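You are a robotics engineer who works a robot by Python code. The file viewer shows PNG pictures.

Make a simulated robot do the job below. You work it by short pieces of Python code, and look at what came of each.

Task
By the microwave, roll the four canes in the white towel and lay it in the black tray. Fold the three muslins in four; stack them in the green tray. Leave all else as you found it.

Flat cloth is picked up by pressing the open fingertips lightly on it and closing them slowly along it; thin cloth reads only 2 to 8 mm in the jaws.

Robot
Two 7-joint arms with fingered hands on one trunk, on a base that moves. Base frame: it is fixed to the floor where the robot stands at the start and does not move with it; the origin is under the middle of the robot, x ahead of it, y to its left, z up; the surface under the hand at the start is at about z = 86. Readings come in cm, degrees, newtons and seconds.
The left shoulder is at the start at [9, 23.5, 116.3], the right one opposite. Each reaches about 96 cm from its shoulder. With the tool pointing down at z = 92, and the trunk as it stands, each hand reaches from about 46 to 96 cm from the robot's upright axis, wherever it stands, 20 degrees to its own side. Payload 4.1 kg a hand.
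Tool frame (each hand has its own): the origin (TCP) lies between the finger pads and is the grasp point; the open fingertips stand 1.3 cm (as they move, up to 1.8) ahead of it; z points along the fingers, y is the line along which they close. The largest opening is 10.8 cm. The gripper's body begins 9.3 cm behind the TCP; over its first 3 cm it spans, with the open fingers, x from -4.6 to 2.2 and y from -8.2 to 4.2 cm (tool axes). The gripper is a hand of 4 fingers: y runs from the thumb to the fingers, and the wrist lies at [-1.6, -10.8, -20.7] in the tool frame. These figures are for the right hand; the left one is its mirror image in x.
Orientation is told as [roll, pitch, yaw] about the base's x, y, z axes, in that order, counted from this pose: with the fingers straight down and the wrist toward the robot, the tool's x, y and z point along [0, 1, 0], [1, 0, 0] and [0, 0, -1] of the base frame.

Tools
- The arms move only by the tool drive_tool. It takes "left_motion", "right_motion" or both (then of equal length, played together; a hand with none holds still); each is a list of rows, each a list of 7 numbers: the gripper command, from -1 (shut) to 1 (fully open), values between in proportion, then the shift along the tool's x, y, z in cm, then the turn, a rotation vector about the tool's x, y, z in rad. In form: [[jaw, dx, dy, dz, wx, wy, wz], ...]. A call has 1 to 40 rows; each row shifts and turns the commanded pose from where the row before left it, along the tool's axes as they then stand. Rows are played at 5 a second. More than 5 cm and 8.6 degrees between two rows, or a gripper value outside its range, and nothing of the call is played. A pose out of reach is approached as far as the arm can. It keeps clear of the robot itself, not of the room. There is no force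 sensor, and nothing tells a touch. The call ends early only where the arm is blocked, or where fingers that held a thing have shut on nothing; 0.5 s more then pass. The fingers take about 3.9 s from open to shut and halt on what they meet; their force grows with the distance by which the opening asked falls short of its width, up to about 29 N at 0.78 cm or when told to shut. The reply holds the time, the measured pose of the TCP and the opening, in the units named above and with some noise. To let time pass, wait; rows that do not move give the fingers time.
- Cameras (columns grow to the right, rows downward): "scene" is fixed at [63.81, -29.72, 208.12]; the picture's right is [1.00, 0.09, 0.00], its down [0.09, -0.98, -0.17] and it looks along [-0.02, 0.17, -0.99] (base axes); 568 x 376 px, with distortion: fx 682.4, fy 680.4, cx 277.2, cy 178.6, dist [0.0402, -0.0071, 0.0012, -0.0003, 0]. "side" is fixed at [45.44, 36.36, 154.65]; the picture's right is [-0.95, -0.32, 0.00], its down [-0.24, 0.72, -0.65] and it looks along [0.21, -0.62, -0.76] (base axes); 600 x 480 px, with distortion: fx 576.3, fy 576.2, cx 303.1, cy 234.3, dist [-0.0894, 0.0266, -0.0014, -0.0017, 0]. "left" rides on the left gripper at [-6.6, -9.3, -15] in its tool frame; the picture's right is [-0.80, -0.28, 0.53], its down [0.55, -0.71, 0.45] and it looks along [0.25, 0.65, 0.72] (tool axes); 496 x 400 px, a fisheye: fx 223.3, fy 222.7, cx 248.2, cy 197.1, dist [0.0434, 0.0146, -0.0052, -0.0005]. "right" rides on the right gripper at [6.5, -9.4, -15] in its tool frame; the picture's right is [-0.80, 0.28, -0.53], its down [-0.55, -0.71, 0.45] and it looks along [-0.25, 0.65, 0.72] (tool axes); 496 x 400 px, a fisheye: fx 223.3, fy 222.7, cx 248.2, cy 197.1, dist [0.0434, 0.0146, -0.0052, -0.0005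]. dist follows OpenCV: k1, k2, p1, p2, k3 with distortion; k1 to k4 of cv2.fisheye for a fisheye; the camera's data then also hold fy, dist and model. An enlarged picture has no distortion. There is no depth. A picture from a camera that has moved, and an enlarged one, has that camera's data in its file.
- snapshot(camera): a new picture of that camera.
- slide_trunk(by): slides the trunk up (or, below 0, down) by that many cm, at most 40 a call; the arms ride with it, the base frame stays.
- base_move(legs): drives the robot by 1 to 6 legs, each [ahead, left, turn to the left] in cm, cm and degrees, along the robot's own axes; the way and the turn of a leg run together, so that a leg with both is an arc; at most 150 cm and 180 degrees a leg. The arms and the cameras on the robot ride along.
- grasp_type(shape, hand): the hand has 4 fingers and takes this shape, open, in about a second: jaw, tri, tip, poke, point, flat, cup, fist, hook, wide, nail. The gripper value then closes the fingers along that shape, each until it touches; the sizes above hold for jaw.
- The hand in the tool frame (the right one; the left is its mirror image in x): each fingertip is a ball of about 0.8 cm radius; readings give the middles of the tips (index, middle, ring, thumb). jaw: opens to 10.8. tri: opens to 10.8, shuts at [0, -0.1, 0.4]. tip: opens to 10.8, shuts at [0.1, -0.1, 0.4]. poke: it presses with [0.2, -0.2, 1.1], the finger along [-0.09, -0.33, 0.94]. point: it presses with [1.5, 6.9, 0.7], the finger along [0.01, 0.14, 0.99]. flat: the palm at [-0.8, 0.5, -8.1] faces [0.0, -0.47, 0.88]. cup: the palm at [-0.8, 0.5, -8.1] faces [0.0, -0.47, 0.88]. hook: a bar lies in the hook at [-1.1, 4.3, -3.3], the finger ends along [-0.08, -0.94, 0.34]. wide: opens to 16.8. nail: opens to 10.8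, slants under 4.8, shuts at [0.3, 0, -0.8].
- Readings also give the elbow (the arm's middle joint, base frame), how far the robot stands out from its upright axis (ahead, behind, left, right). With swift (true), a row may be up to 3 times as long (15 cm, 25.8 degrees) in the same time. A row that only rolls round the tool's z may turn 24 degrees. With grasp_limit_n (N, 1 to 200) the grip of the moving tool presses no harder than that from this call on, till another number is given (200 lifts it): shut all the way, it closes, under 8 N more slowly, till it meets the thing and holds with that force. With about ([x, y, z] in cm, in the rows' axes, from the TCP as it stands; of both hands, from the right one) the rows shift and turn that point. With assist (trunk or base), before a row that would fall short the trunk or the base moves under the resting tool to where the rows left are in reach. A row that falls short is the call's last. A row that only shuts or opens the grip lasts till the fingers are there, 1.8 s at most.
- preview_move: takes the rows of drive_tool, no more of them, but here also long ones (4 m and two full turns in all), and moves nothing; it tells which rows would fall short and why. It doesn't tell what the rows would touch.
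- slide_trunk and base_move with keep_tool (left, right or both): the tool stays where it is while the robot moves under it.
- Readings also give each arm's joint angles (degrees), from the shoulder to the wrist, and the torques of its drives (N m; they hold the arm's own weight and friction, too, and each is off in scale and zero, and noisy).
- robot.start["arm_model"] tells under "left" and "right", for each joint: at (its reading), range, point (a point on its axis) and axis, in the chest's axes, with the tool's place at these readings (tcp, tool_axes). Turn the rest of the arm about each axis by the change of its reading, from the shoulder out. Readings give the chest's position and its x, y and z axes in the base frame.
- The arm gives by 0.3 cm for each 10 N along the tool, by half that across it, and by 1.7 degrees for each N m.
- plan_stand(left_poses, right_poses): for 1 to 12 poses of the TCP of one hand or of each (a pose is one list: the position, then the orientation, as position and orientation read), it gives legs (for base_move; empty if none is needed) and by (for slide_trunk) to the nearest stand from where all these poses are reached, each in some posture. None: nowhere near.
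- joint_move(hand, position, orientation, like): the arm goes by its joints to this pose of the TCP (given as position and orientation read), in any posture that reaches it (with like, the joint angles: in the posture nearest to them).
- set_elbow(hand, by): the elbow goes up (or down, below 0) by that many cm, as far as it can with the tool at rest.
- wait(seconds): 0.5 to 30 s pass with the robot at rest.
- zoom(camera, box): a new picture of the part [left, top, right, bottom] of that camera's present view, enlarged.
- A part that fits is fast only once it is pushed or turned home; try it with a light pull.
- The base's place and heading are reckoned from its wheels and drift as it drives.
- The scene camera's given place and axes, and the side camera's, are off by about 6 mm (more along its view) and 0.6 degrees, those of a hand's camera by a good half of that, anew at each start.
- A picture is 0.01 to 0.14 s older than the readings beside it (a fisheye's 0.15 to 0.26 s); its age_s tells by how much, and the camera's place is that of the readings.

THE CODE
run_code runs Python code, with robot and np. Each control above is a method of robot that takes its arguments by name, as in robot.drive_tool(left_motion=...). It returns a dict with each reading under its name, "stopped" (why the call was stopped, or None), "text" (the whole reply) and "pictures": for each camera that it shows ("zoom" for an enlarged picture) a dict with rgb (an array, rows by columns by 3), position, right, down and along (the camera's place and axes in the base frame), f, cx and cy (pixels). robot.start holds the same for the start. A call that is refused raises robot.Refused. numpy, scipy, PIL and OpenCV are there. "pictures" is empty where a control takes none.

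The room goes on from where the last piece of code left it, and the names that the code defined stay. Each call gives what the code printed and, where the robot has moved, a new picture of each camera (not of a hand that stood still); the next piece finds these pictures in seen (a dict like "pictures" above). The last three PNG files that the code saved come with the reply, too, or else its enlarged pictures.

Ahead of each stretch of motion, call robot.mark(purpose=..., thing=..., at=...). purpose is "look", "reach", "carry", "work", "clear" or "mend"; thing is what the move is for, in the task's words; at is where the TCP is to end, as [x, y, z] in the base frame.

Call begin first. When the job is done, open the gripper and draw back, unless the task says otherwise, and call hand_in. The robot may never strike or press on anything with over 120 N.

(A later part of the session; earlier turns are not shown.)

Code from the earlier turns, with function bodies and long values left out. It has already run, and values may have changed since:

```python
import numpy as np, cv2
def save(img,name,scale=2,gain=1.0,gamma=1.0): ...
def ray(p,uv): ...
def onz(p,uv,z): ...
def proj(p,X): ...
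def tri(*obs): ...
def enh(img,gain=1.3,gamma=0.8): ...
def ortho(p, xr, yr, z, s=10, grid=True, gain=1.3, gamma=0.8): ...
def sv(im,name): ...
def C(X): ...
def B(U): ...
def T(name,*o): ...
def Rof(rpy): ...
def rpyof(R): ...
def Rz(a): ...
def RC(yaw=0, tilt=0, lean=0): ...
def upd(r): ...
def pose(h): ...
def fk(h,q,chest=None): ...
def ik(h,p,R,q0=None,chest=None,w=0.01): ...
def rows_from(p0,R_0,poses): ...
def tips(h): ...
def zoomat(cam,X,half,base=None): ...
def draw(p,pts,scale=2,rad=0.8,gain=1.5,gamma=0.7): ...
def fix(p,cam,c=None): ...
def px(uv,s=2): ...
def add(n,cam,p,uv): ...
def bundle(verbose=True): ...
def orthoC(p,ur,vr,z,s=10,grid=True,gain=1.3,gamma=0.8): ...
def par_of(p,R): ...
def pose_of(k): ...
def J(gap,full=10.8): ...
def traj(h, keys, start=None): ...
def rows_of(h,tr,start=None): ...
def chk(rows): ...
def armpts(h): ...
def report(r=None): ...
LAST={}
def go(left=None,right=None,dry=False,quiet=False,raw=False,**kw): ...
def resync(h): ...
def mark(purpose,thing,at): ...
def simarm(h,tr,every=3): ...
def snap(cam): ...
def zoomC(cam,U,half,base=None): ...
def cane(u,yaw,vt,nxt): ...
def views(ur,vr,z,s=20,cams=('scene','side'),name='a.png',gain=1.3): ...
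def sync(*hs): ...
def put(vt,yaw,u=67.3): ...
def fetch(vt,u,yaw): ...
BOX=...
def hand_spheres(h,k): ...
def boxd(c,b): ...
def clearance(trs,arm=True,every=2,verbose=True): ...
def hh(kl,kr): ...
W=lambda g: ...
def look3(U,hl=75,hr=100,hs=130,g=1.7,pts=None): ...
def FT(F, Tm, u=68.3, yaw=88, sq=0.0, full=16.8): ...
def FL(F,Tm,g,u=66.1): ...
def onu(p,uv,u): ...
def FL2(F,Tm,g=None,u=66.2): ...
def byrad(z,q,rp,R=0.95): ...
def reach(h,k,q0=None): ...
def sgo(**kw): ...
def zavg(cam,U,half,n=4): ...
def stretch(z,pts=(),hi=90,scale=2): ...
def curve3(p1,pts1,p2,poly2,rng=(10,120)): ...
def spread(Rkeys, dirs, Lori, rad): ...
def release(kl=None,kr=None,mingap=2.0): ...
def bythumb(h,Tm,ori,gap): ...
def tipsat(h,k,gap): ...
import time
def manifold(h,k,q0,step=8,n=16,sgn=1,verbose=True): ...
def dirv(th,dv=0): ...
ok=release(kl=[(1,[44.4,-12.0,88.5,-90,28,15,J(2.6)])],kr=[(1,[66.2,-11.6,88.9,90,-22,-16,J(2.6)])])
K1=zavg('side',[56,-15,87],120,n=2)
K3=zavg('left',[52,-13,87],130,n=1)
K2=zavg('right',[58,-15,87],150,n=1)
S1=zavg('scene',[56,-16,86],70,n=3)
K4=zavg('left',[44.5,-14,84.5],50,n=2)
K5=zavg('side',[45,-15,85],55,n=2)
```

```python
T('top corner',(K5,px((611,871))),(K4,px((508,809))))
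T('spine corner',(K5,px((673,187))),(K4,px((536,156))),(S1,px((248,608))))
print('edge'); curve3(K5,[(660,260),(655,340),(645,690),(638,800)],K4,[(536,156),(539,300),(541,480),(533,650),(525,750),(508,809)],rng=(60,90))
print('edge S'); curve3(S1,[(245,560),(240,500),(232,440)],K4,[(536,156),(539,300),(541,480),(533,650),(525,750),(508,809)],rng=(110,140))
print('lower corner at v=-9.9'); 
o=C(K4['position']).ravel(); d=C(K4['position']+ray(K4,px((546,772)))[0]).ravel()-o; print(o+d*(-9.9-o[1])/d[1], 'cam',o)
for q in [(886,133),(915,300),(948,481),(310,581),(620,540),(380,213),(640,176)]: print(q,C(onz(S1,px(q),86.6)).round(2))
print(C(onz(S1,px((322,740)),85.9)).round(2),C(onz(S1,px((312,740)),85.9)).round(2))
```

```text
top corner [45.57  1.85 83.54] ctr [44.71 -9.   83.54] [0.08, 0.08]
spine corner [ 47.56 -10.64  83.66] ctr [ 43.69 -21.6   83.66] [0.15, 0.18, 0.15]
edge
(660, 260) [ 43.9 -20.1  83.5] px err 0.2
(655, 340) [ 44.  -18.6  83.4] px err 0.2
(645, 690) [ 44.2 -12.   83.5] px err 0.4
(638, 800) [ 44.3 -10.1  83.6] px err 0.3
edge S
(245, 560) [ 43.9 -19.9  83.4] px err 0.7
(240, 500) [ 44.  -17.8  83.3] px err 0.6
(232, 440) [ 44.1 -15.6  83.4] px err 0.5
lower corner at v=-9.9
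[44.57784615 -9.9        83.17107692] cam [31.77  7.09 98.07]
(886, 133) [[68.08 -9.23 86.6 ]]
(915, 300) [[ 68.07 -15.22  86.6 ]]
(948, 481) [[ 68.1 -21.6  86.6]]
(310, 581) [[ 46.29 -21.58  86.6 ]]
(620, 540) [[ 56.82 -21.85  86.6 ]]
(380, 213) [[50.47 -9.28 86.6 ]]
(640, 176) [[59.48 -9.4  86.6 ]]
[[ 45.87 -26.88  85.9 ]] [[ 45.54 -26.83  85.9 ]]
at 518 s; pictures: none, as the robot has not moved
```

```python
vm=-15.45
kR=[(4,[63,-12,98,88,-8,-10,J(3.6)]),(8,[52,-32,99,80,22,0,J(4.3)])]
kL=[(6,[40.5,-10.5,91.5,-48,38,8,J(4)]),(7,bythumb('left',[40.3,vm,83.5],(-6,62,0),5.2)),(2,bythumb('left',[42,vm,82.1],(0,69,0),5.5)),(3,bythumb('left',[44.85,vm,82.1],(0,70,0),5.5))]
kS=[(3,bythumb('left',[43.85,vm,83.5],(0,70,0),4.4)),(3,bythumb('left',[43.9,vm,84.8],(0,69,0),3.2)),(3,bythumb('left',[44.3,vm,85.7],(0,66,0),0))]
kF=[(4,[43,vm,91,0,47,0,-1]),(6,[40.4,vm,98.6,0,12,0,-1]),(3,[43.3,vm,98.4,0,0,0,-1]),(3,[47.5,vm,96.3,0,-10,0,-1]),(2,[50.4,vm,93.8,0,-17,0,-1]),(2,[52.7,vm,91.7,0,-30,0,-1]),(3,[54.1,vm,89.3,0,-43,0,-1])]
trR=traj('right',kR); trL=traj('left',kL); print(chk(rows_of('right',trR)),chk(rows_of('left',trL)))
trR2=np.vstack([trR]+[trR[-1:]]*(len(trL)-len(trR)))
clearance({'left':trL,'right':trR2})
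full=traj('left',kL+kS+kF); simarm('left',full,4)
sub=full[1::2] 
r=robot.preview_move(left_motion=rows_of('left',sub),right_motion=rows_of('right',np.vstack([trR[1::2]]+[trR[-1:]]*(len(sub)-len(trR[1::2])))); print(r['text'])
```

```text
Traceback (most recent call last):
  File "code230", line 11
    r=robot.preview_move(left_motion=rows_of('left',sub),right_motion=rows_of('right',np.vstack([trR[1::2]]+[trR[-1:]]*(len(sub)-len(trR[1::2])))); print(r['text'])
                                                                                                                                                  ^
SyntaxError: invalid syntax
at 518 s; pictures: none, as the robot has not moved
```

```python
def pad(tr,n): return np.vstack([tr]+[tr[-1:]]*(n-len(tr))) if n>len(tr) else tr
def prev(trL=None,trR=None,step=1):
    trs={h:t for h,t in(('left',trL),('right',trR)) if t is not None}; n=max(len(t) for t in trs.values())
    idx=list(range(n-1,-1,-step))[::-1]
    t=robot.preview_move(**{h+'_motion':rows_of(h,pad(t,n)[idx]) for h,t in trs.items()})['text']
    print([l for l in t.split('\n') if 'fingertips' not in l]); return 'every row is in reach' in t
def short(): print([l for l in LAST['r']['text'].split('\n') if 'reach' in l or 'block' in l])
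vm=-15.45
kR=[(4,[63,-12,98,88,-8,-10,J(3.6)]),(8,[52,-32,99,80,22,0,J(4.3)])]
kL=[(6,[40.5,-10.5,91.5,-48,38,8,J(4)]),(7,bythumb('left',[40.3,vm,83.5],(-6,62,0),5.2)),(2,bythumb('left',[42,vm,82.1],(0,69,0),5.5)),(3,bythumb('left',[44.85,vm,82.1],(0,70,0),5.5))]
kS=[(3,bythumb('left',[43.85,vm,83.5],(0,70,0),4.4)),(3,bythumb('left',[43.9,vm,84.8],(0,69,0),3.2)),(3,bythumb('left',[44.3,vm,85.7],(0,66,0),0))]
kF=[(4,[43,vm,91,0,47,0,-1]),(6,[40.4,vm,98.6,0,12,0,-1]),(3,[43.3,vm,98.4,0,0,0,-1]),(3,[47.5,vm,96.3,0,-10,0,-1]),(2,[50.4,vm,93.8,0,-17,0,-1]),(2,[52.7,vm,91.7,0,-30,0,-1]),(3,[54.1,vm,89.3,0,-43,0,-1])]
trR=traj('right',kR); trL=traj('left',kL); print(chk(rows_of('right',trR)),chk(rows_of('left',trL)))
clearance({'left':trL,'right':pad(trR,len(trL))})
full=traj('left',kL+kS+kF); simarm('left',full,4)
prev(trL,trR); prev(full,trR,2)
```

```text
(np.float64(3.87), np.float64(5.36)) (np.float64(1.33), np.float64(7.54))
close: {} hands (12.5, 0, (np.int64(0), np.int64(10)))
0 [ 43.  -7.  91. -82.  29.  13.] e 0.0 wrist [ 37.  12. 104.] elbow [21. 34. 83.] [ 17.  28. -25. 138.  45. -64. -11.]
4 [ 41. -10.  91. -55.  36.   9.] e 0.0 wrist [ 27.   6. 102.] elbow [10. 21. 77.] [  6.   5. -35. 140.  -0. -69.  -0.]
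8 [ 41. -13.  90. -28.  47.   4.] e 0.0 wrist [21. -2. 96.] elbow [-5. 10. 79.] [-13. -17. -42. 124. -41. -40.  11.]
12 [ 42. -16.  87.  -6.  62.   0.] e 0.0 wrist [ 19. -12.  87.] elbow [ 6. 17. 77.] [  2.  -2. -51.  98. -93. -59.  82.]
16 [ 45. -16.  86.   0.  70.   0.] e 0.0 wrist [ 22. -14.  83.] elbow [10. 16. 78.] [   9.   -1.  -49.   87. -101.  -66.   94.]
20 [ 45. -16.  86.   0.  70.   0.] e 0.0 wrist [ 21. -14.  83.] elbow [10. 16. 78.] [   8.   -2.  -50.   89. -101.  -66.   92.]
24 [ 44. -16.  87.   0.  68.   0.] e 0.0 wrist [ 21. -14.  85.] elbow [ 9. 16. 78.] [   8.   -2.  -49.   91. -100.  -65.   90.]
28 [ 44. -15.  88.   0.  58.   0.] e 0.0 wrist [ 21. -14.  90.] elbow [ 6. 14. 78.] [  5.  -7. -48.  98. -89. -63.  75.]
32 [ 42. -15.  94.   0.  35.   0.] e 0.0 wrist [ 21. -14. 105.] elbow [ 7.  5. 81.] [ 11. -20. -46. 111. -65. -82.  41.]
36 [ 40. -15.  99.   0.  12.   0.] e 2.8 wrist [ 26. -13. 114.] elbow [17.  1. 85.] [  30.  -20.  -39.  115.  -44. -112.   35.]
40 [ 45. -15.  98.   0.  -3.   0.] e 6.05 wrist [ 35. -13. 115.] elbow [20.  0. 87.] [  37.  -20.  -24.  106.  -31. -112.   34.]
44 [ 50. -15.  94.   0. -17.   0.] e 5.03 wrist [ 47. -14. 114.] elbow [25. -1. 92.] [  48.  -20.   -7.   87.  -21. -112.   33.]
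48 [ 54. -15.  90.   0. -41.   0.] e 2.87 wrist [ 62. -15. 112.] elbow [ 31.  -5. 105.] [  75.  -20.   35.   44.  -27. -112.   26.]
49 [ 54. -15.  89.   0. -43.   0.] e 2.27 wrist [ 63. -15. 111.] elbow [ 31.  -5. 105.] [  76.  -20.   39.   42.  -29. -112.   26.]
['every row is in reach']
["left hand would fall short: row 18, 19, 20, 21, 22, 23, 24, 25 (row 18: the arm would meet the robot's body; short by 1.5 cm and 7.0 degrees; the last pose is in reach with the trunk moved by 10.0 cm; with assist the robot looks for a place from which the rows are in reach)"]
at 518 s; pictures: scene, side
```

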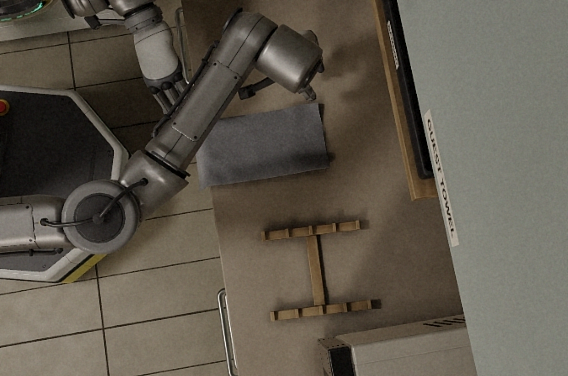

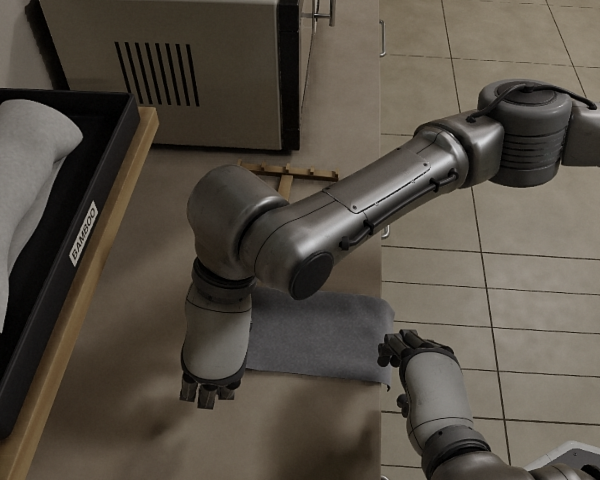

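```python
def plan2(ln,vm=vm):
    kL=[(6,[40.5,-10.5,91.5,-48,38,8+ln*0.4,J(4)]),(7,bythumb('left',[40.3,vm,83.5],(-6,62,ln*0.9),5.2)),(2,bythumb('left',[42,vm,82.1],(0,69,ln),5.5)),(3,bythumb('left',[44.85,vm,82.1],(0,70,ln),5.5))]
    kS=[(3,bythumb('left',[43.85,vm,83.5],(0,70,ln),4.4)),(3,bythumb('left',[43.9,vm,84.8],(0,69,ln),3.2)),(3,bythumb('left',[44.3,vm,85.9],(0,66,ln),0))]
    kF=[(4,[43,vm,91,0,47,ln,-1]),(6,[40.4,vm,98.6,0,12,ln,-1]),(3,[43.3,vm,98.4,0,0,ln,-1]),(3,[47.5,vm,96.3,0,-10,ln,-1]),(2,[50.4,vm,93.8,0,-17,ln,-1]),(2,[52.7,vm,91.7,0,-30,ln,-1]),(3,[54.1,vm,89.3,0,-43,ln,-1])]
    return kL,kS,kF
for ln in(-15,-25,-35):
    a,b,c=plan2(ln); full=traj('left',a+b+c); print(ln); prev(full,trR,2)
```

```text
-15
["left hand would fall short: row 19, 20, 21, 22, 23, 24, 25 (row 19: the arm would meet the robot's body; short by 0.4 cm and 8.0 degrees; the last pose is in reach with the trunk moved by 20.0 cm; with assist the robot looks for a place from which the rows are in reach)"]
-25
['every row is in reach']
-35
['every row is in reach']
at 518 s; pictures: scene, side
```

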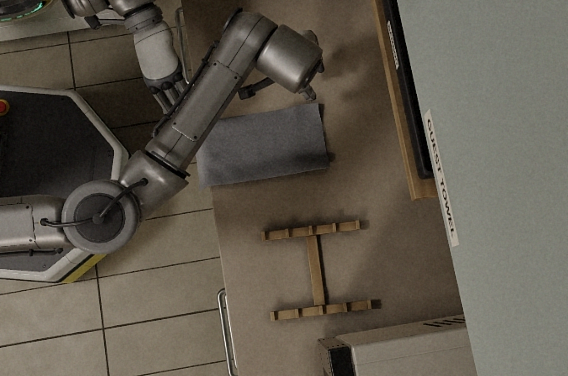

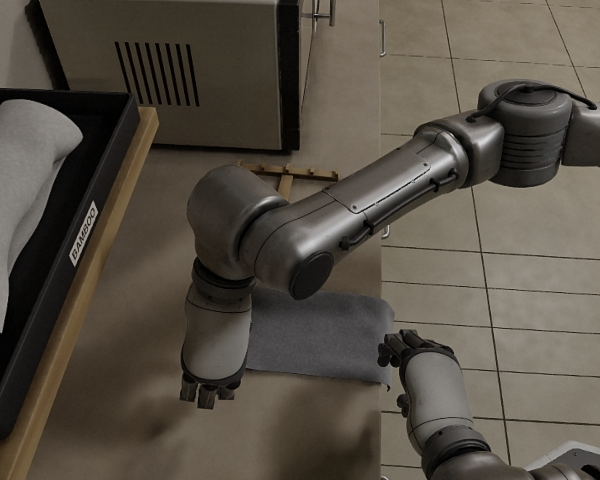

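```python
def plan2R(vm):
    kA=[(3,bythumb('right',[40.3,vm,83.8],(0,60,0),5.5)),(2,bythumb('right',[42,vm,82.1],(0,67,0),5.5)),(3,bythumb('right',[44.85,vm,82.1],(0,68,0),5.5))]
    kS=[(3,bythumb('right',[43.85,vm,83.5],(0,68,0),4.4)),(3,bythumb('right',[43.9,vm,84.8],(0,67,0),3.2)),(3,bythumb('right',[44.3,vm,85.7],(0,65,0),0))]
    kF=[(4,[43,vm,91,0,47,0,-1]),(6,[40.4,vm,98.6,0,12,0,-1]),(3,[43.3,vm,98.4,0,0,0,-1]),(3,[47.5,vm,96.3,0,-10,0,-1]),(2,[50.4,vm,93.8,0,-17,0,-1]),(2,[52.7,vm,91.7,0,-30,0,-1]),(3,[54.1,vm,89.3,0,-43,0,-1])]
    return kA,kS,kF
kA,kS,kF=plan2R(vm)
kR=[(5,[61,-12,96.5,68,-4,-10,J(3.8)]),(6,[49,-15.5,96,32,22,-4,J(4.8)]),(5,[41,vm,91.5,6,46,0,J(5.5)])]+kA
kL=[(8,[49,5,96,-80,32,4,J(3.6)])]
trR=traj('right',kR); trL=traj('left',kL); print(chk(rows_of('right',trR)),chk(rows_of('left',trL)))
clearance({'left':pad(trL,len(trR)),'right':trR}); simarm('left',trL,3)
full=traj('right',kR+kS+kF); simarm('right',full,5)
prev(trL,trR); prev(trL,full,2)
```

```text
(np.float64(2.32), np.float64(7.72)) (np.float64(2.61), np.float64(1.53))
close: {} hands (11.8, 0, (np.int64(0), np.int64(10)))
0 [ 44.  -6.  91. -84.  29.  13.] e 0.0 wrist [ 39.  13. 104.] elbow [22. 35. 84.] [ 18.  31. -23. 137.  49. -63. -12.]
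3 [ 46.  -1.  94. -82.  30.   8.] e 0.0 wrist [ 42.  18. 106.] elbow [23. 40. 87.] [ 18.  38. -13. 135.  66. -62. -15.]
6 [ 49.   4.  96. -80.  32.   4.] e 0.0 wrist [ 45.  24. 108.] elbow [23. 43. 89.] [ 18.  43.  -3. 130.  82. -64. -20.]
7 [ 49.   5.  96. -80.  32.   4.] e 0.0 wrist [ 46.  25. 108.] elbow [23. 43. 90.] [ 18.  43.  -2. 130.  83. -64. -21.]
0 [ 66.  -7.  93.  89. -18. -15.] e 0.0 wrist [ 62. -11. 115.] elbow [ 32. -28. 113.] [ 84.  12. -61.  58.  82. -74. -50.]
5 [ 59. -13.  96.  63.  -0.  -9.] e 0.0 wrist [ 53. -22. 117.] elbow [ 27. -42. 107.] [ 69.  29. -49.  92.  72. -71. -11.]
10 [ 49. -16.  96.  32.  22.  -4.] e 0.0 wrist [ 34. -25. 111.] elbow [ 15. -44.  90.] [ 38.  27. -35. 128.  29. -75.  23.]
15 [ 41. -15.  92.   6.  46.   0.] e 0.0 wrist [ 19. -19.  98.] elbow [ -5. -30.  77.] [  2.   9. -42. 133. -28. -53.  30.]
20 [ 43. -15.  86.   0.  67.   0.] e 0.0 wrist [ 20. -17.  84.] elbow [-13. -11.  80.] [-18. -16. -27. 111. -29.   3.   8.]
25 [ 45. -15.  86.   0.  68.   0.] e 0.0 wrist [ 22. -17.  84.] elbow [-11. -11.  79.] [-15. -17. -25. 109. -28.   4.   8.]
30 [ 45. -15.  87.   0.  67.   0.] e 0.0 wrist [ 21. -17.  85.] elbow [-11. -12.  79.] [-15. -16. -27. 112. -29.  -1.   9.]
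35 [ 43. -15.  90.   0.  52.   0.] e 0.0 wrist [ 20. -17.  94.] elbow [ -9. -14.  78.] [-11. -13. -33. 125. -27. -32.   7.]
40 [ 41. -15.  97.   0.  23.   0.] e 0.0 wrist [ 23. -17. 112.] elbow [  8. -13.  82.] [ 19. -20. -28. 135. -25. -99.   2.]
45 [ 43. -15.  98.   0.   0.   0.] e 4.63 wrist [ 32. -17. 115.] elbow [ 15. -14.  86.] [  33.  -20.  -17.  120.  -20. -112.    5.]
50 [ 50. -15.  94.   0. -17.   0.] e 4.35 wrist [ 47. -17. 114.] elbow [ 22. -14.  92.] [  48.  -20.   -2.   90.  -14. -112.    5.]
55 [ 54. -15.  89.   0. -43.   0.] e 1.37 wrist [ 62. -17. 111.] elbow [ 29. -13. 106.] [  76.  -20.   34.   40.  -26. -112.    2.]
['every row is in reach']
['every row is in reach']
at 518 s; pictures: scene, side
```

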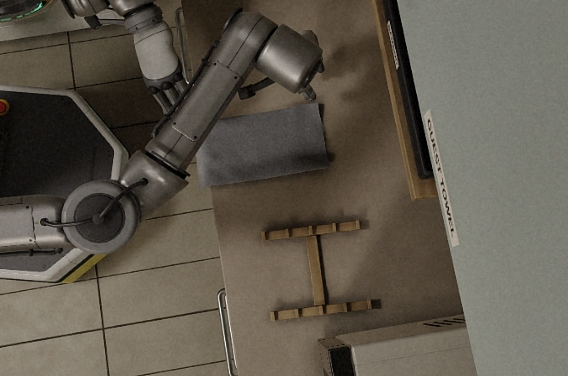

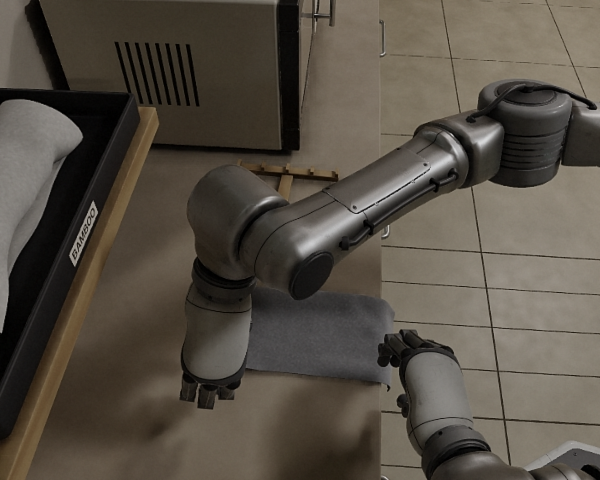

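```python
kL=[(8,[50,1.5,96,-74,32,6,J(3.6)])]
trL=traj('left',kL); simarm('left',trL,7); print(BOX.keys())
clearance({'left':pad(trL,len(full)),'right':full},arm=False,every=3)
if prev(trL,trR):
    mark('reach','grey muslin short edge',kR[-1][1])
    sgo(left=kL,right=kR,grasp_limit_n=12); short()
    K4=zavg('left',[44.5,vm,84.5],45,n=2); K5=zavg('right',[44.5,vm,84.5],90,n=1)
    sv(stretch(K4,hi=190),'b3.png'); sv(stretch(K5,hi=190),'b1.png'); print(tips('right').round(2))
```

```text
0 [ 44.  -7.  91. -84.  29.  13.] e 0.0 wrist [ 38.  12. 104.] elbow [22. 35. 84.] [ 18.  30. -24. 137.  48. -63. -12.]
7 [ 50.   2.  96. -74.  32.   6.] e 0.0 wrist [ 44.  21. 108.] elbow [24. 40. 88.] [ 19.  38.  -8. 133.  65. -63. -11.]
dict_keys(['shelf', 'btray', 'gtray', 'mw', 'cab', 'wall', 'counter', 'orange', 'grey', 'teal'])
close: {} hands (9.7, 51, (np.int64(4), np.int64(10)))
['every row is in reach']
t 523.4 wall 8.9 stopped None
left [ 50.    1.5  95.9 -73.8  31.8   5.8] err [-0.04 -0.01 -0.12  0.2  -0.2  -0.2 ] gap 3.58 elbow [23. 40. 88.] q [19.2, 39.0, -8.6, 133.0, 65.2, -62.2, -10.1]
right [ 45.8 -15.3  85.6   0.5  67.9  -0.8] err [-0.11 -0.11  0.    0.5  -0.1  -0.8 ] gap 5.4 elbow [ -4. -37.  79.] q [6.7, 19.2, -44.9, 102.4, -93.5, -36.4, 105.7]
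[]
[[49.56 -2.67 88.61]
 [50.03 -4.6  88.67]
 [50.16 -6.33 88.92]
 [47.09 -4.47 82.22]]
at 523 s; pictures: scene, right, left, side, b3.png, b1.png
```

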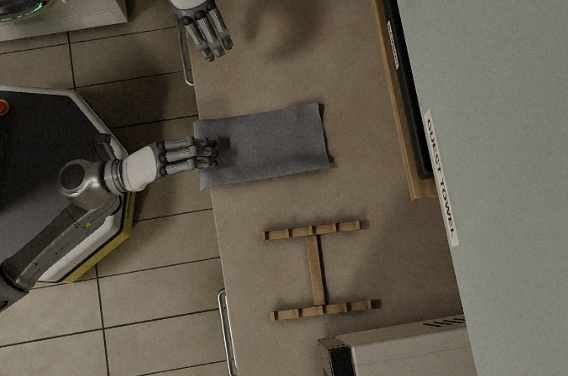

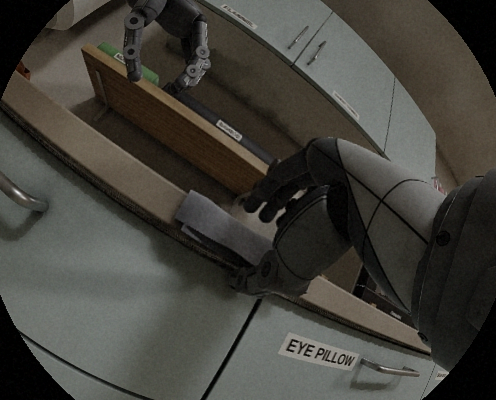

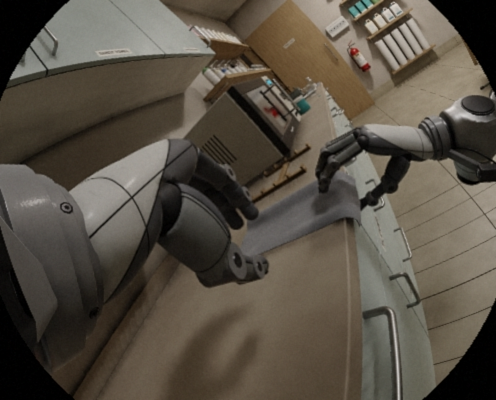

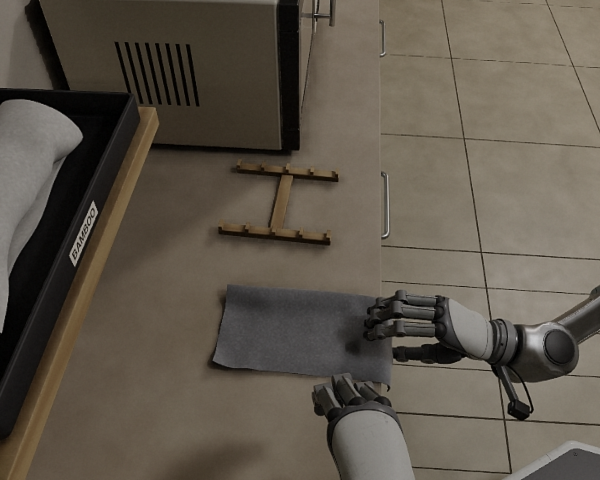

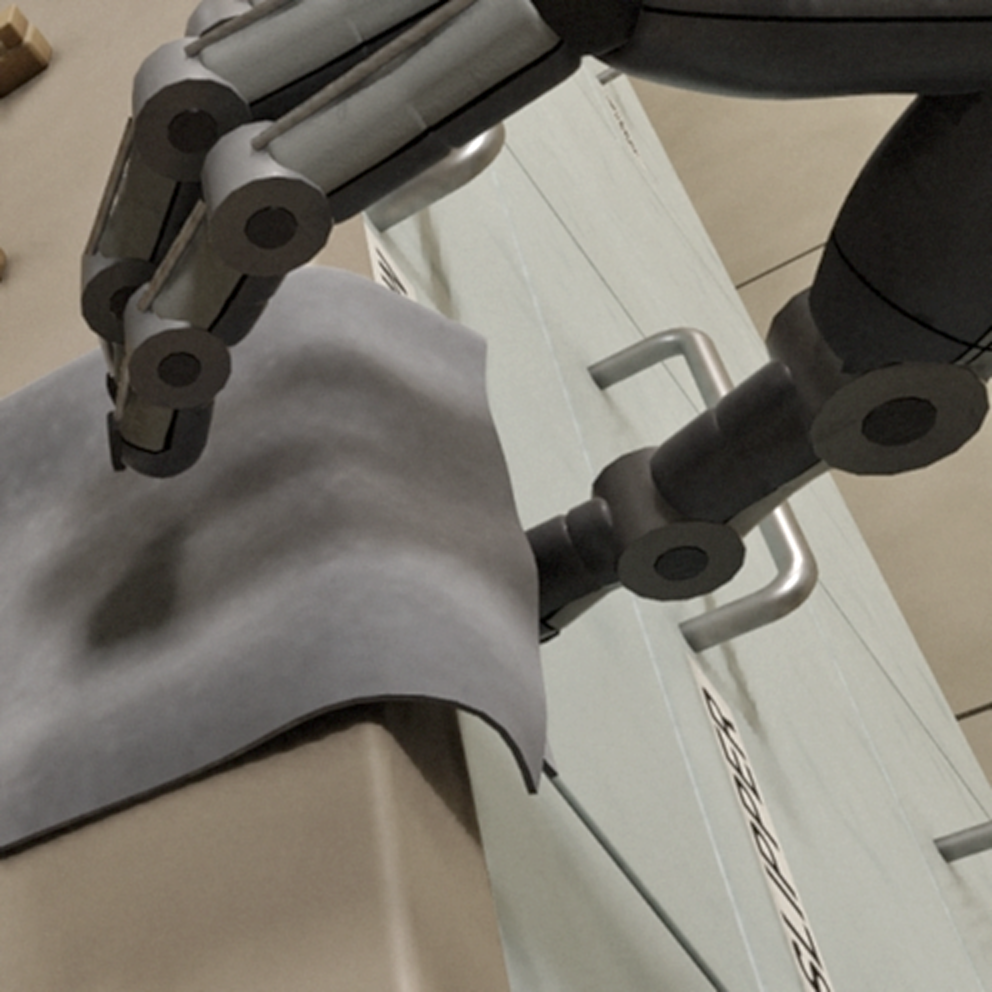

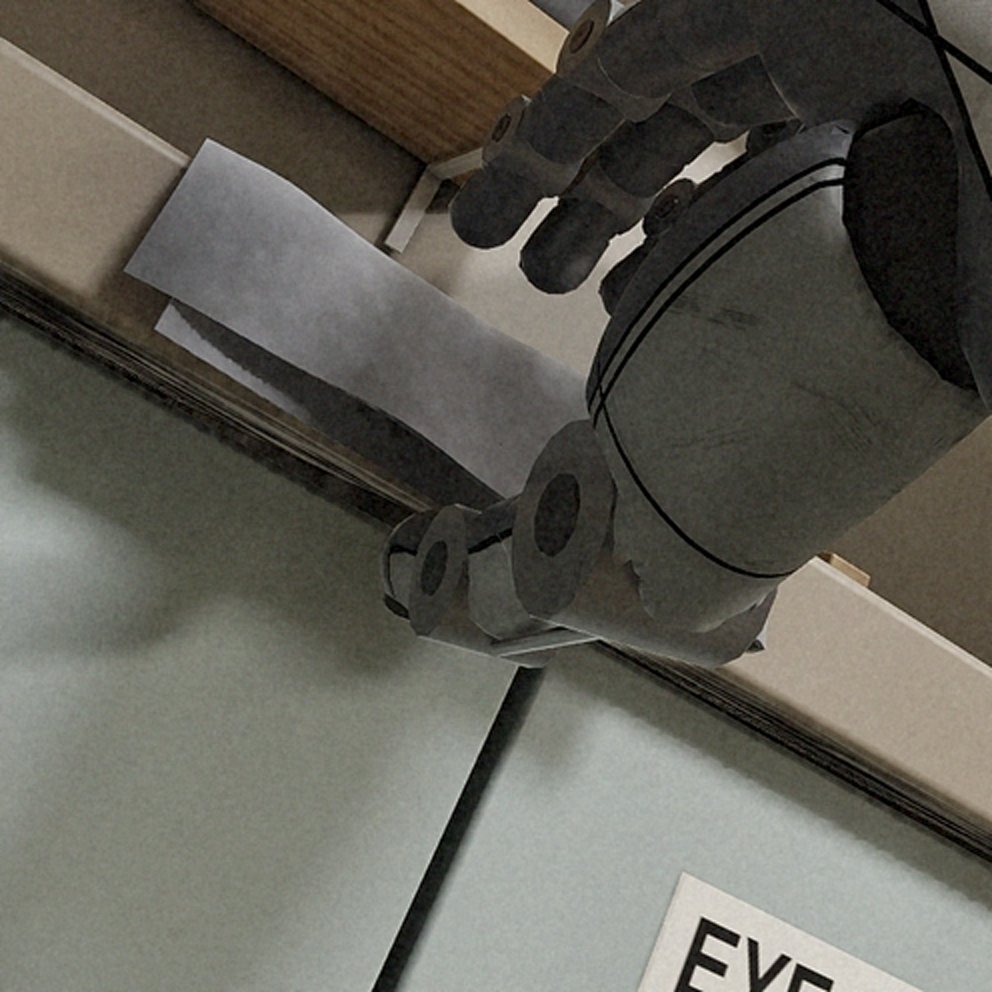

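```python
T('lower corner',(K5,px((156,330))),(K4,px((553,775))))
T('upper corner',(K5,px((124,270))),(K4,px((536,793))))
K6=zavg('right',[44.5,-13.5,83.5],30,n=3); sv(stretch(K6,hi=110),'b1.png')
for q in [(230,378),(310,425),(380,475),(430,505)]: print(q,onu(K5,px(q),44.5).round(2))
for q in [(230,330),(330,383),(420,435),(495,495)]: print(q,onu(K5,px(q),44.1).round(2))
print(C(K5['position']))
```

```text
lower corner [45.47  1.04 83.22] ctr [44.42 -9.76 83.22] [0.03, 0.03]
upper corner [45.36  1.91 83.75] ctr [44.52 -8.89 83.75] [0.03, 0.03]
(230, 378) [ 44.5  -11.04  83.18]
(310, 425) [ 44.5  -12.57  83.19]
(380, 475) [ 44.5  -13.9   83.05]
(430, 505) [ 44.5  -14.9   83.06]
(230, 330) [ 44.1  -10.63  83.79]
(330, 383) [ 44.1  -12.34  83.83]
(420, 435) [ 44.1  -14.1   83.87]
(495, 495) [ 44.1  -15.75  83.76]
[28.37 -8.41 82.36]
at 523 s; pictures: b1.png
```

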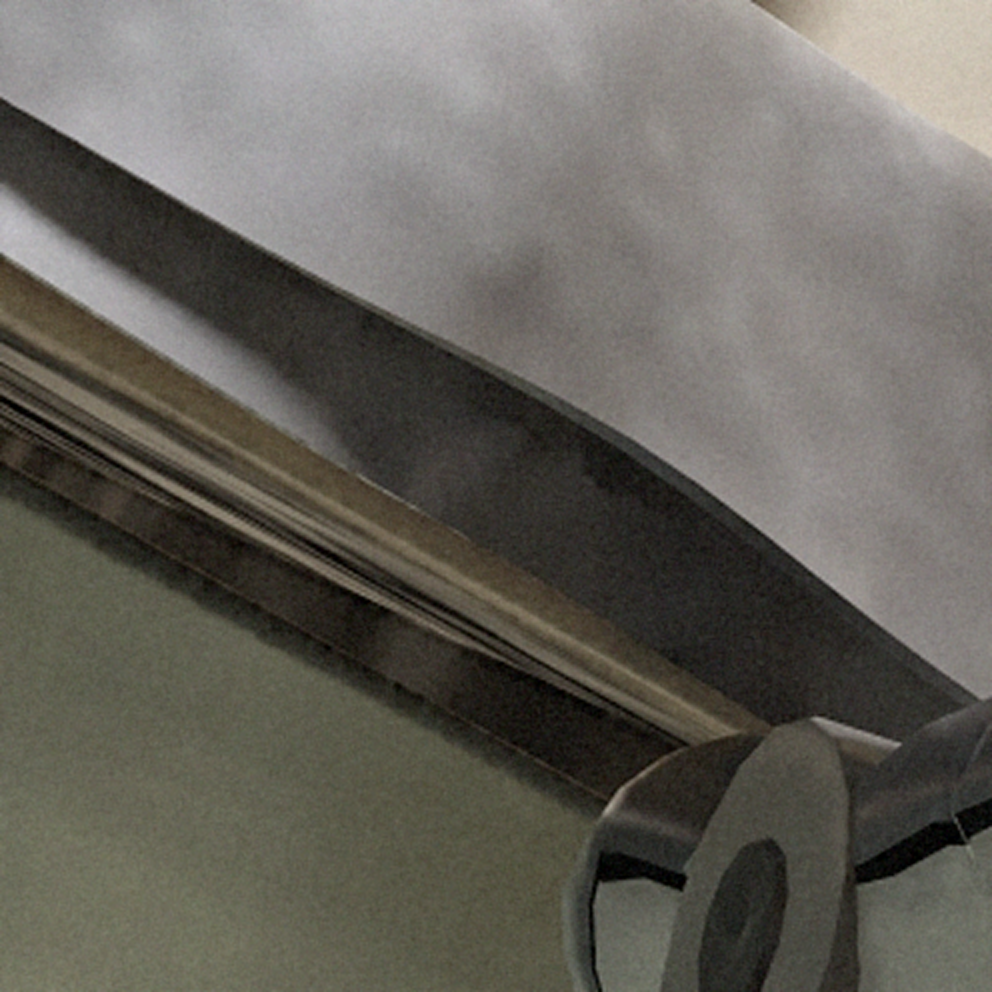

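```python
kS=[(2,bythumb('right',[45.15,vm,81.95],(0,69,0),5.5)),(2,bythumb('right',[44.8,vm,82.6],(0,70,0),5.2)),(3,bythumb('right',[44.1,vm,83.6],(0,70,0),4.4)),(3,bythumb('right',[44.05,vm,84.8],(0,68,0),3.2))]
sgo(right=kS,grasp_limit_n=12); short()
K4=zavg('left',[44.5,vm,85],40,n=2); K5=zavg('right',[44.5,vm,85],70,n=1); K6=zavg('side',[44.5,vm,85],45,n=1)
sv(stretch(K4,hi=190),'b3.png'); sv(stretch(K5,hi=150),'b1.png'); sv(stretch(K6,hi=150),'b2.png'); print(C(tips('right')).round(2))
```

```text
t 525.9 wall 14.5 stopped None
left [ 50.    1.5  95.9 -73.8  31.8   5.8] err [-0.03 -0.01 -0.12  0.2  -0.2  -0.2 ] gap 3.58 elbow [23. 40. 88.] q [19.2, 39.0, -8.6, 133.0, 65.2, -62.2, -10.1]
right [ 44.6 -15.5  87.2   0.2  68.1  -0.4] err [-0.12 -0.15  0.    0.2   0.1  -0.4 ] gap 3.31 elbow [ -5. -37.  79.] q [5.0, 19.4, -44.4, 106.3, -91.2, -35.6, 101.8]
[]
[[ 45.75 -14.58  89.04]
 [ 45.89 -16.47  89.32]
 [ 45.37 -18.28  89.32]
 [ 43.98 -15.53  85.15]]
at 526 s; pictures: scene, right, side, b3.png, b1.png, b2.png
```

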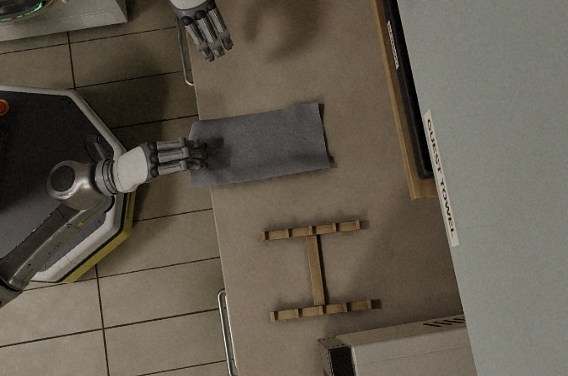

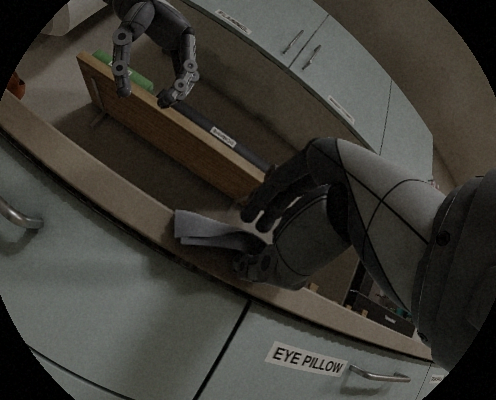

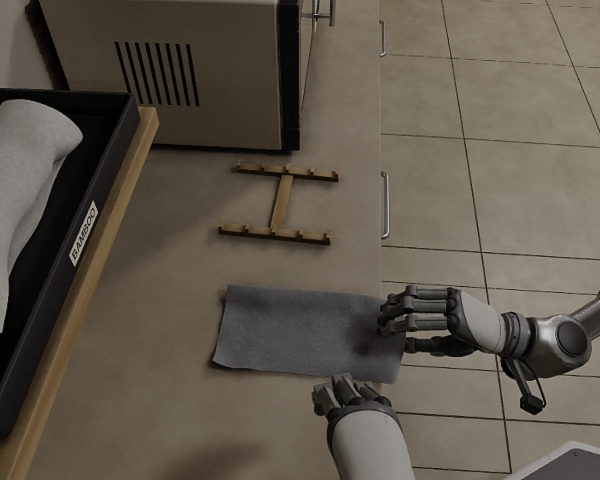

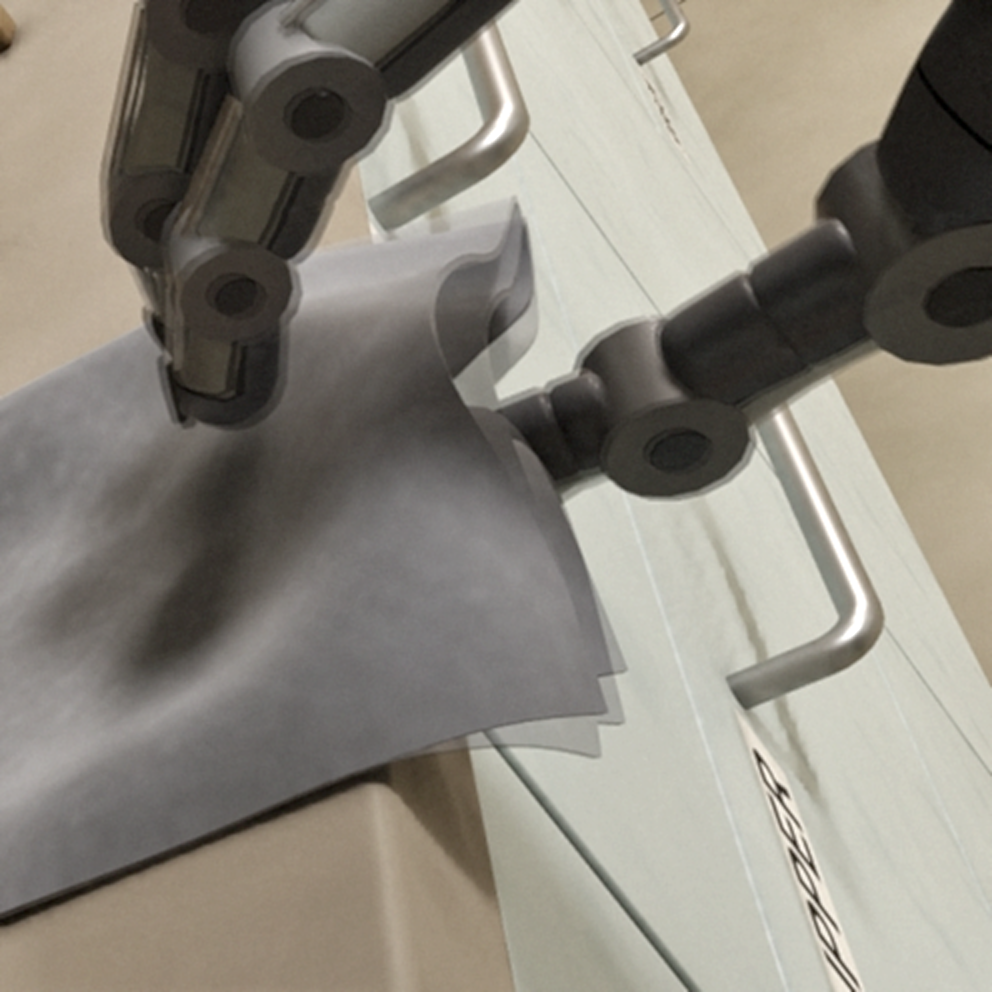

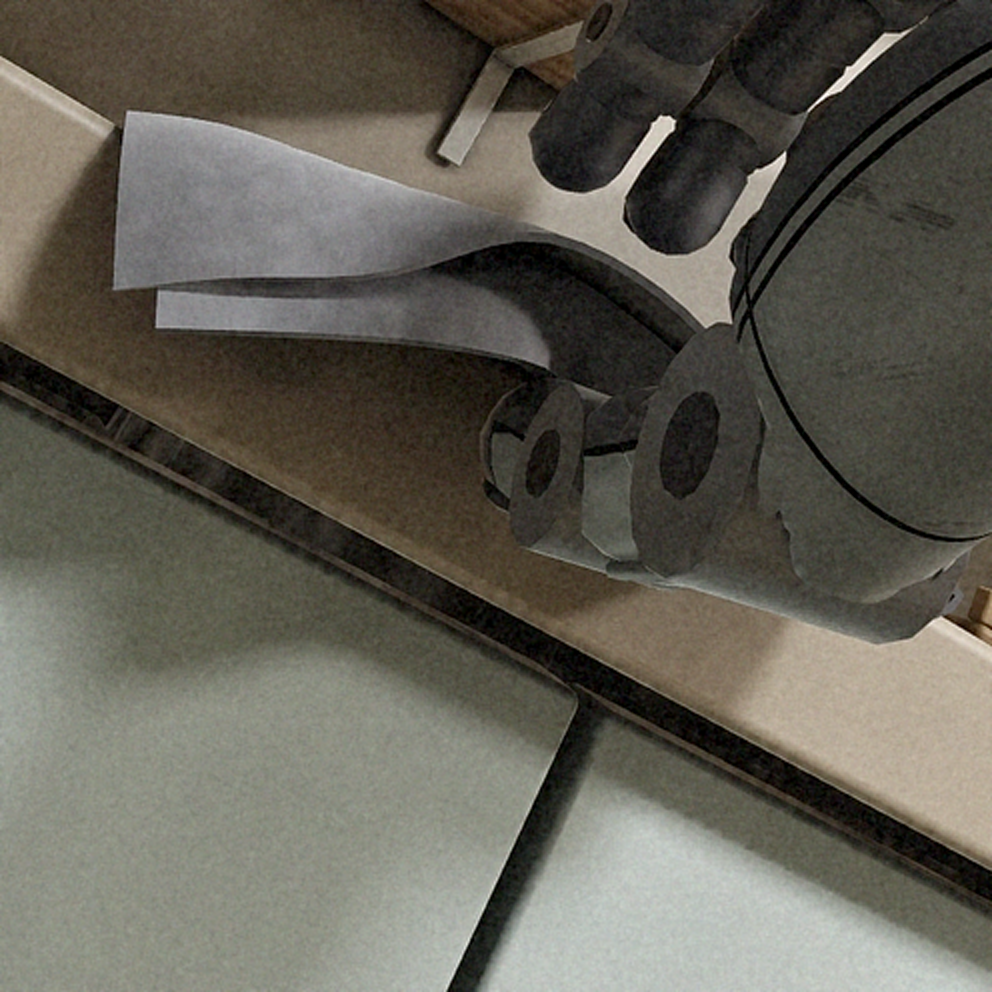

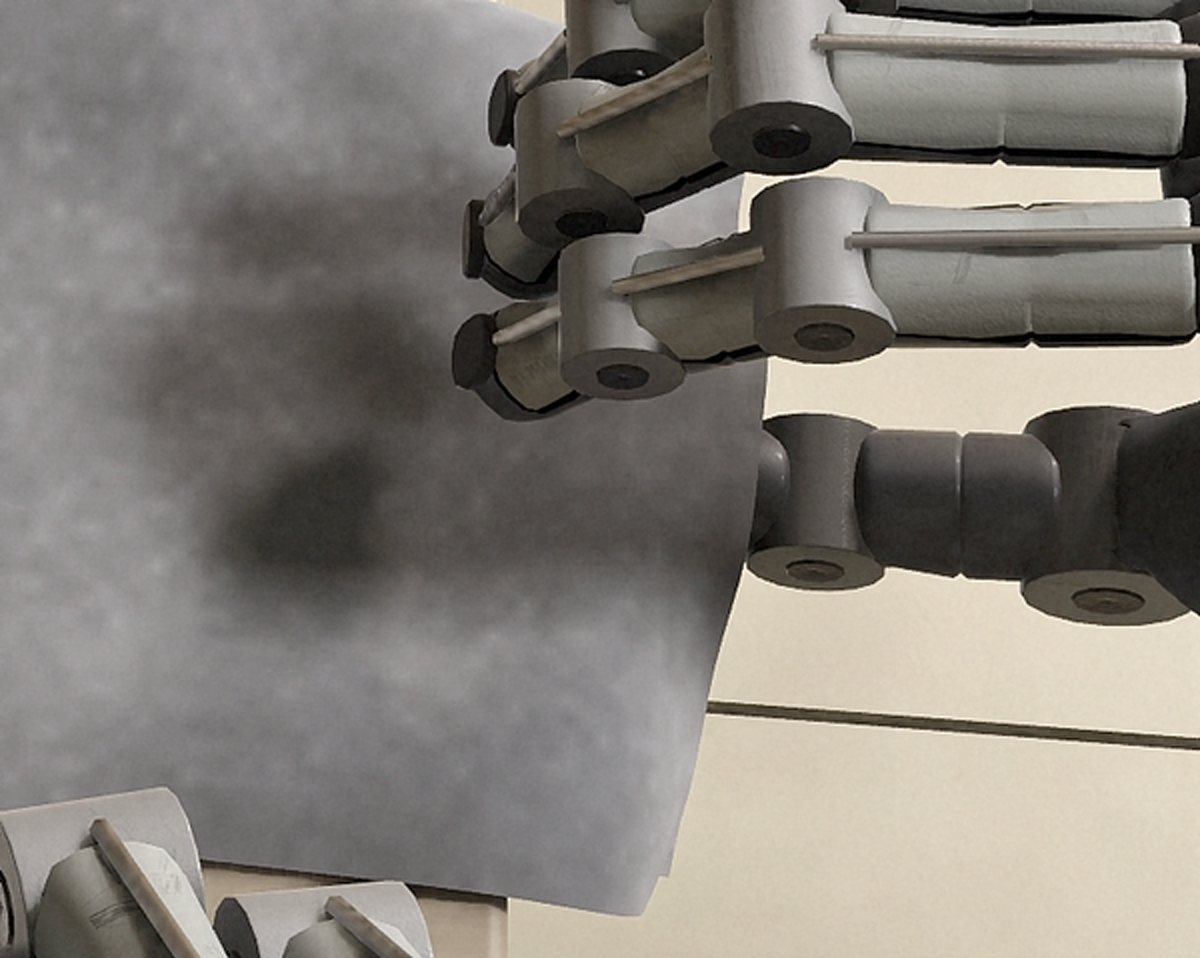

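```python
time.sleep(1)
K4=zavg('left',[44,vm,86],30,n=2); K5=zavg('right',[44,vm,86],45,n=3)
sv(stretch(K4,hi=170),'b3.png'); sv(stretch(K5,hi=110),'b1.png')
```

```text
at 526 s; pictures: b3.png, b1.png
```

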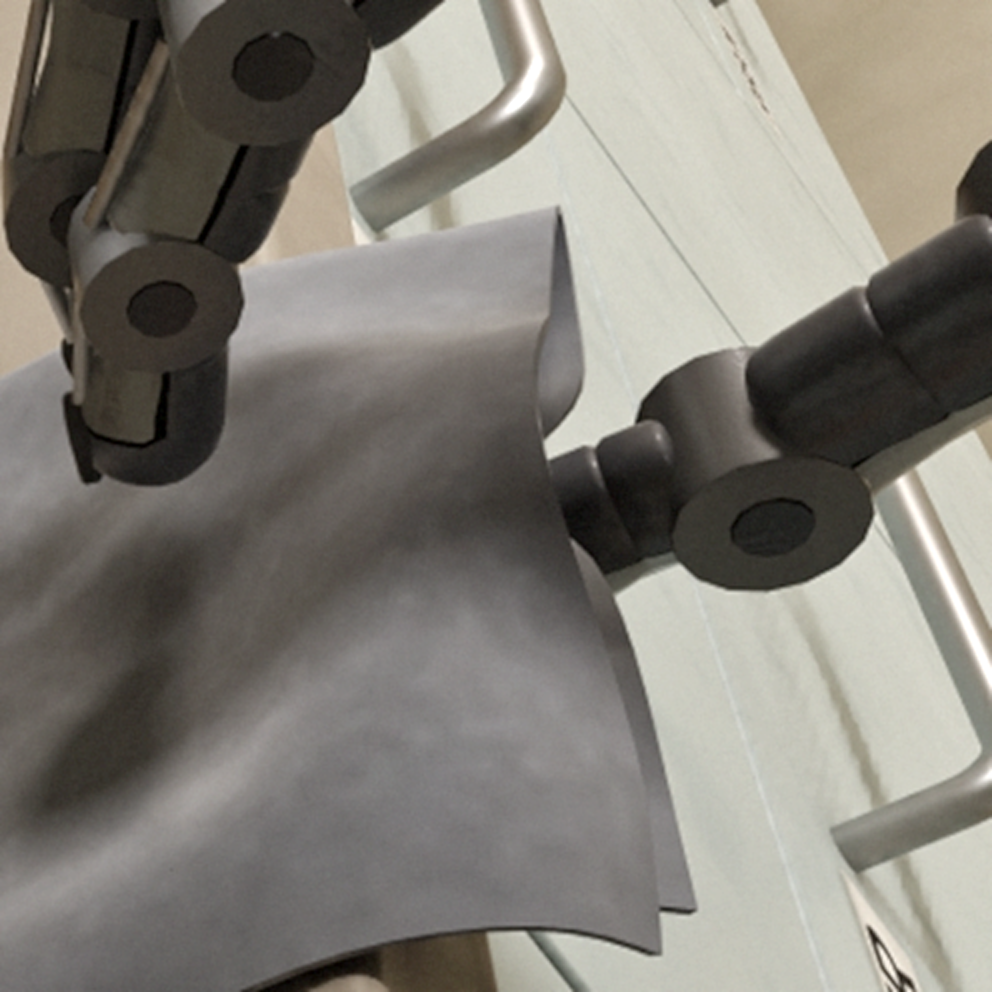

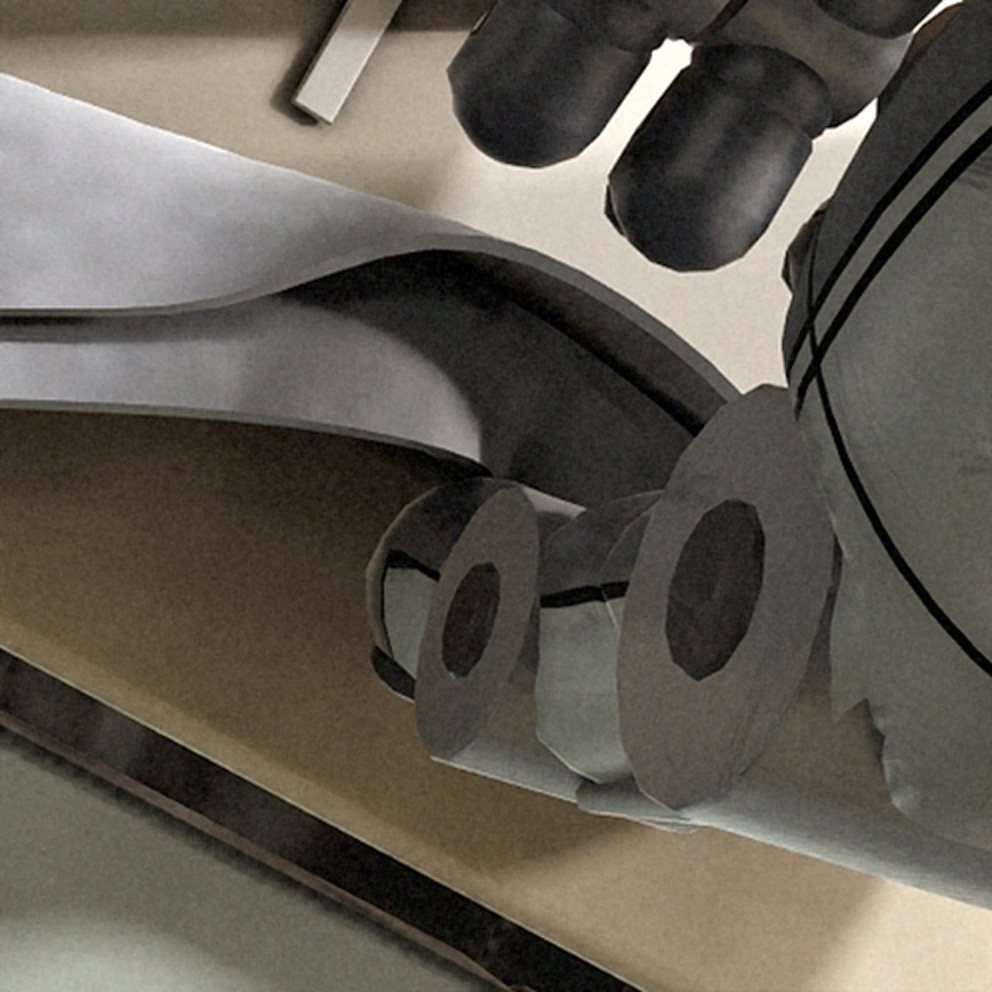

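```python
kS=[(3,bythumb('right',[43.1,vm,85.2],(0,68,0),3.2)),(2,bythumb('right',[43.2,vm,86.0],(0,66,0),3.0)),(3,bythumb('right',[44.4,vm,86.1],(0,64,0),2.6))]
sgo(right=kS,grasp_limit_n=12); short()
time.sleep(1)
K4=zavg('left',[44,vm,86],30,n=1); K5=zavg('right',[44,vm,86],45,n=2)
sv(stretch(K4,hi=170),'b3.png'); sv(stretch(K5,hi=110),'b1.png'); print(C(tips('right')).round(2))
```

```text
t 528.5 wall 11.6 stopped None
left [ 50.    1.5  95.9 -73.8  31.8   5.8] err [-0.03 -0.01 -0.12  0.2  -0.2  -0.2 ] gap 3.58 elbow [23. 40. 88.] q [19.2, 39.0, -8.7, 133.0, 65.2, -62.2, -10.1]
right [ 45.  -15.5  88.2   0.4  64.4  -0.6] err [-0.03 -0.11  0.03  0.4   0.4  -0.6 ] gap 2.74 elbow [ -5. -35.  78.] q [4.5, 16.8, -43.4, 109.4, -79.8, -33.9, 88.1]
[]
[[ 46.3  -14.58  89.87]
 [ 46.42 -16.4   89.84]
 [ 45.91 -18.25  90.04]
 [ 44.5  -15.61  86.1 ]]
at 528 s; pictures: scene, right, side, b3.png, b1.png
```

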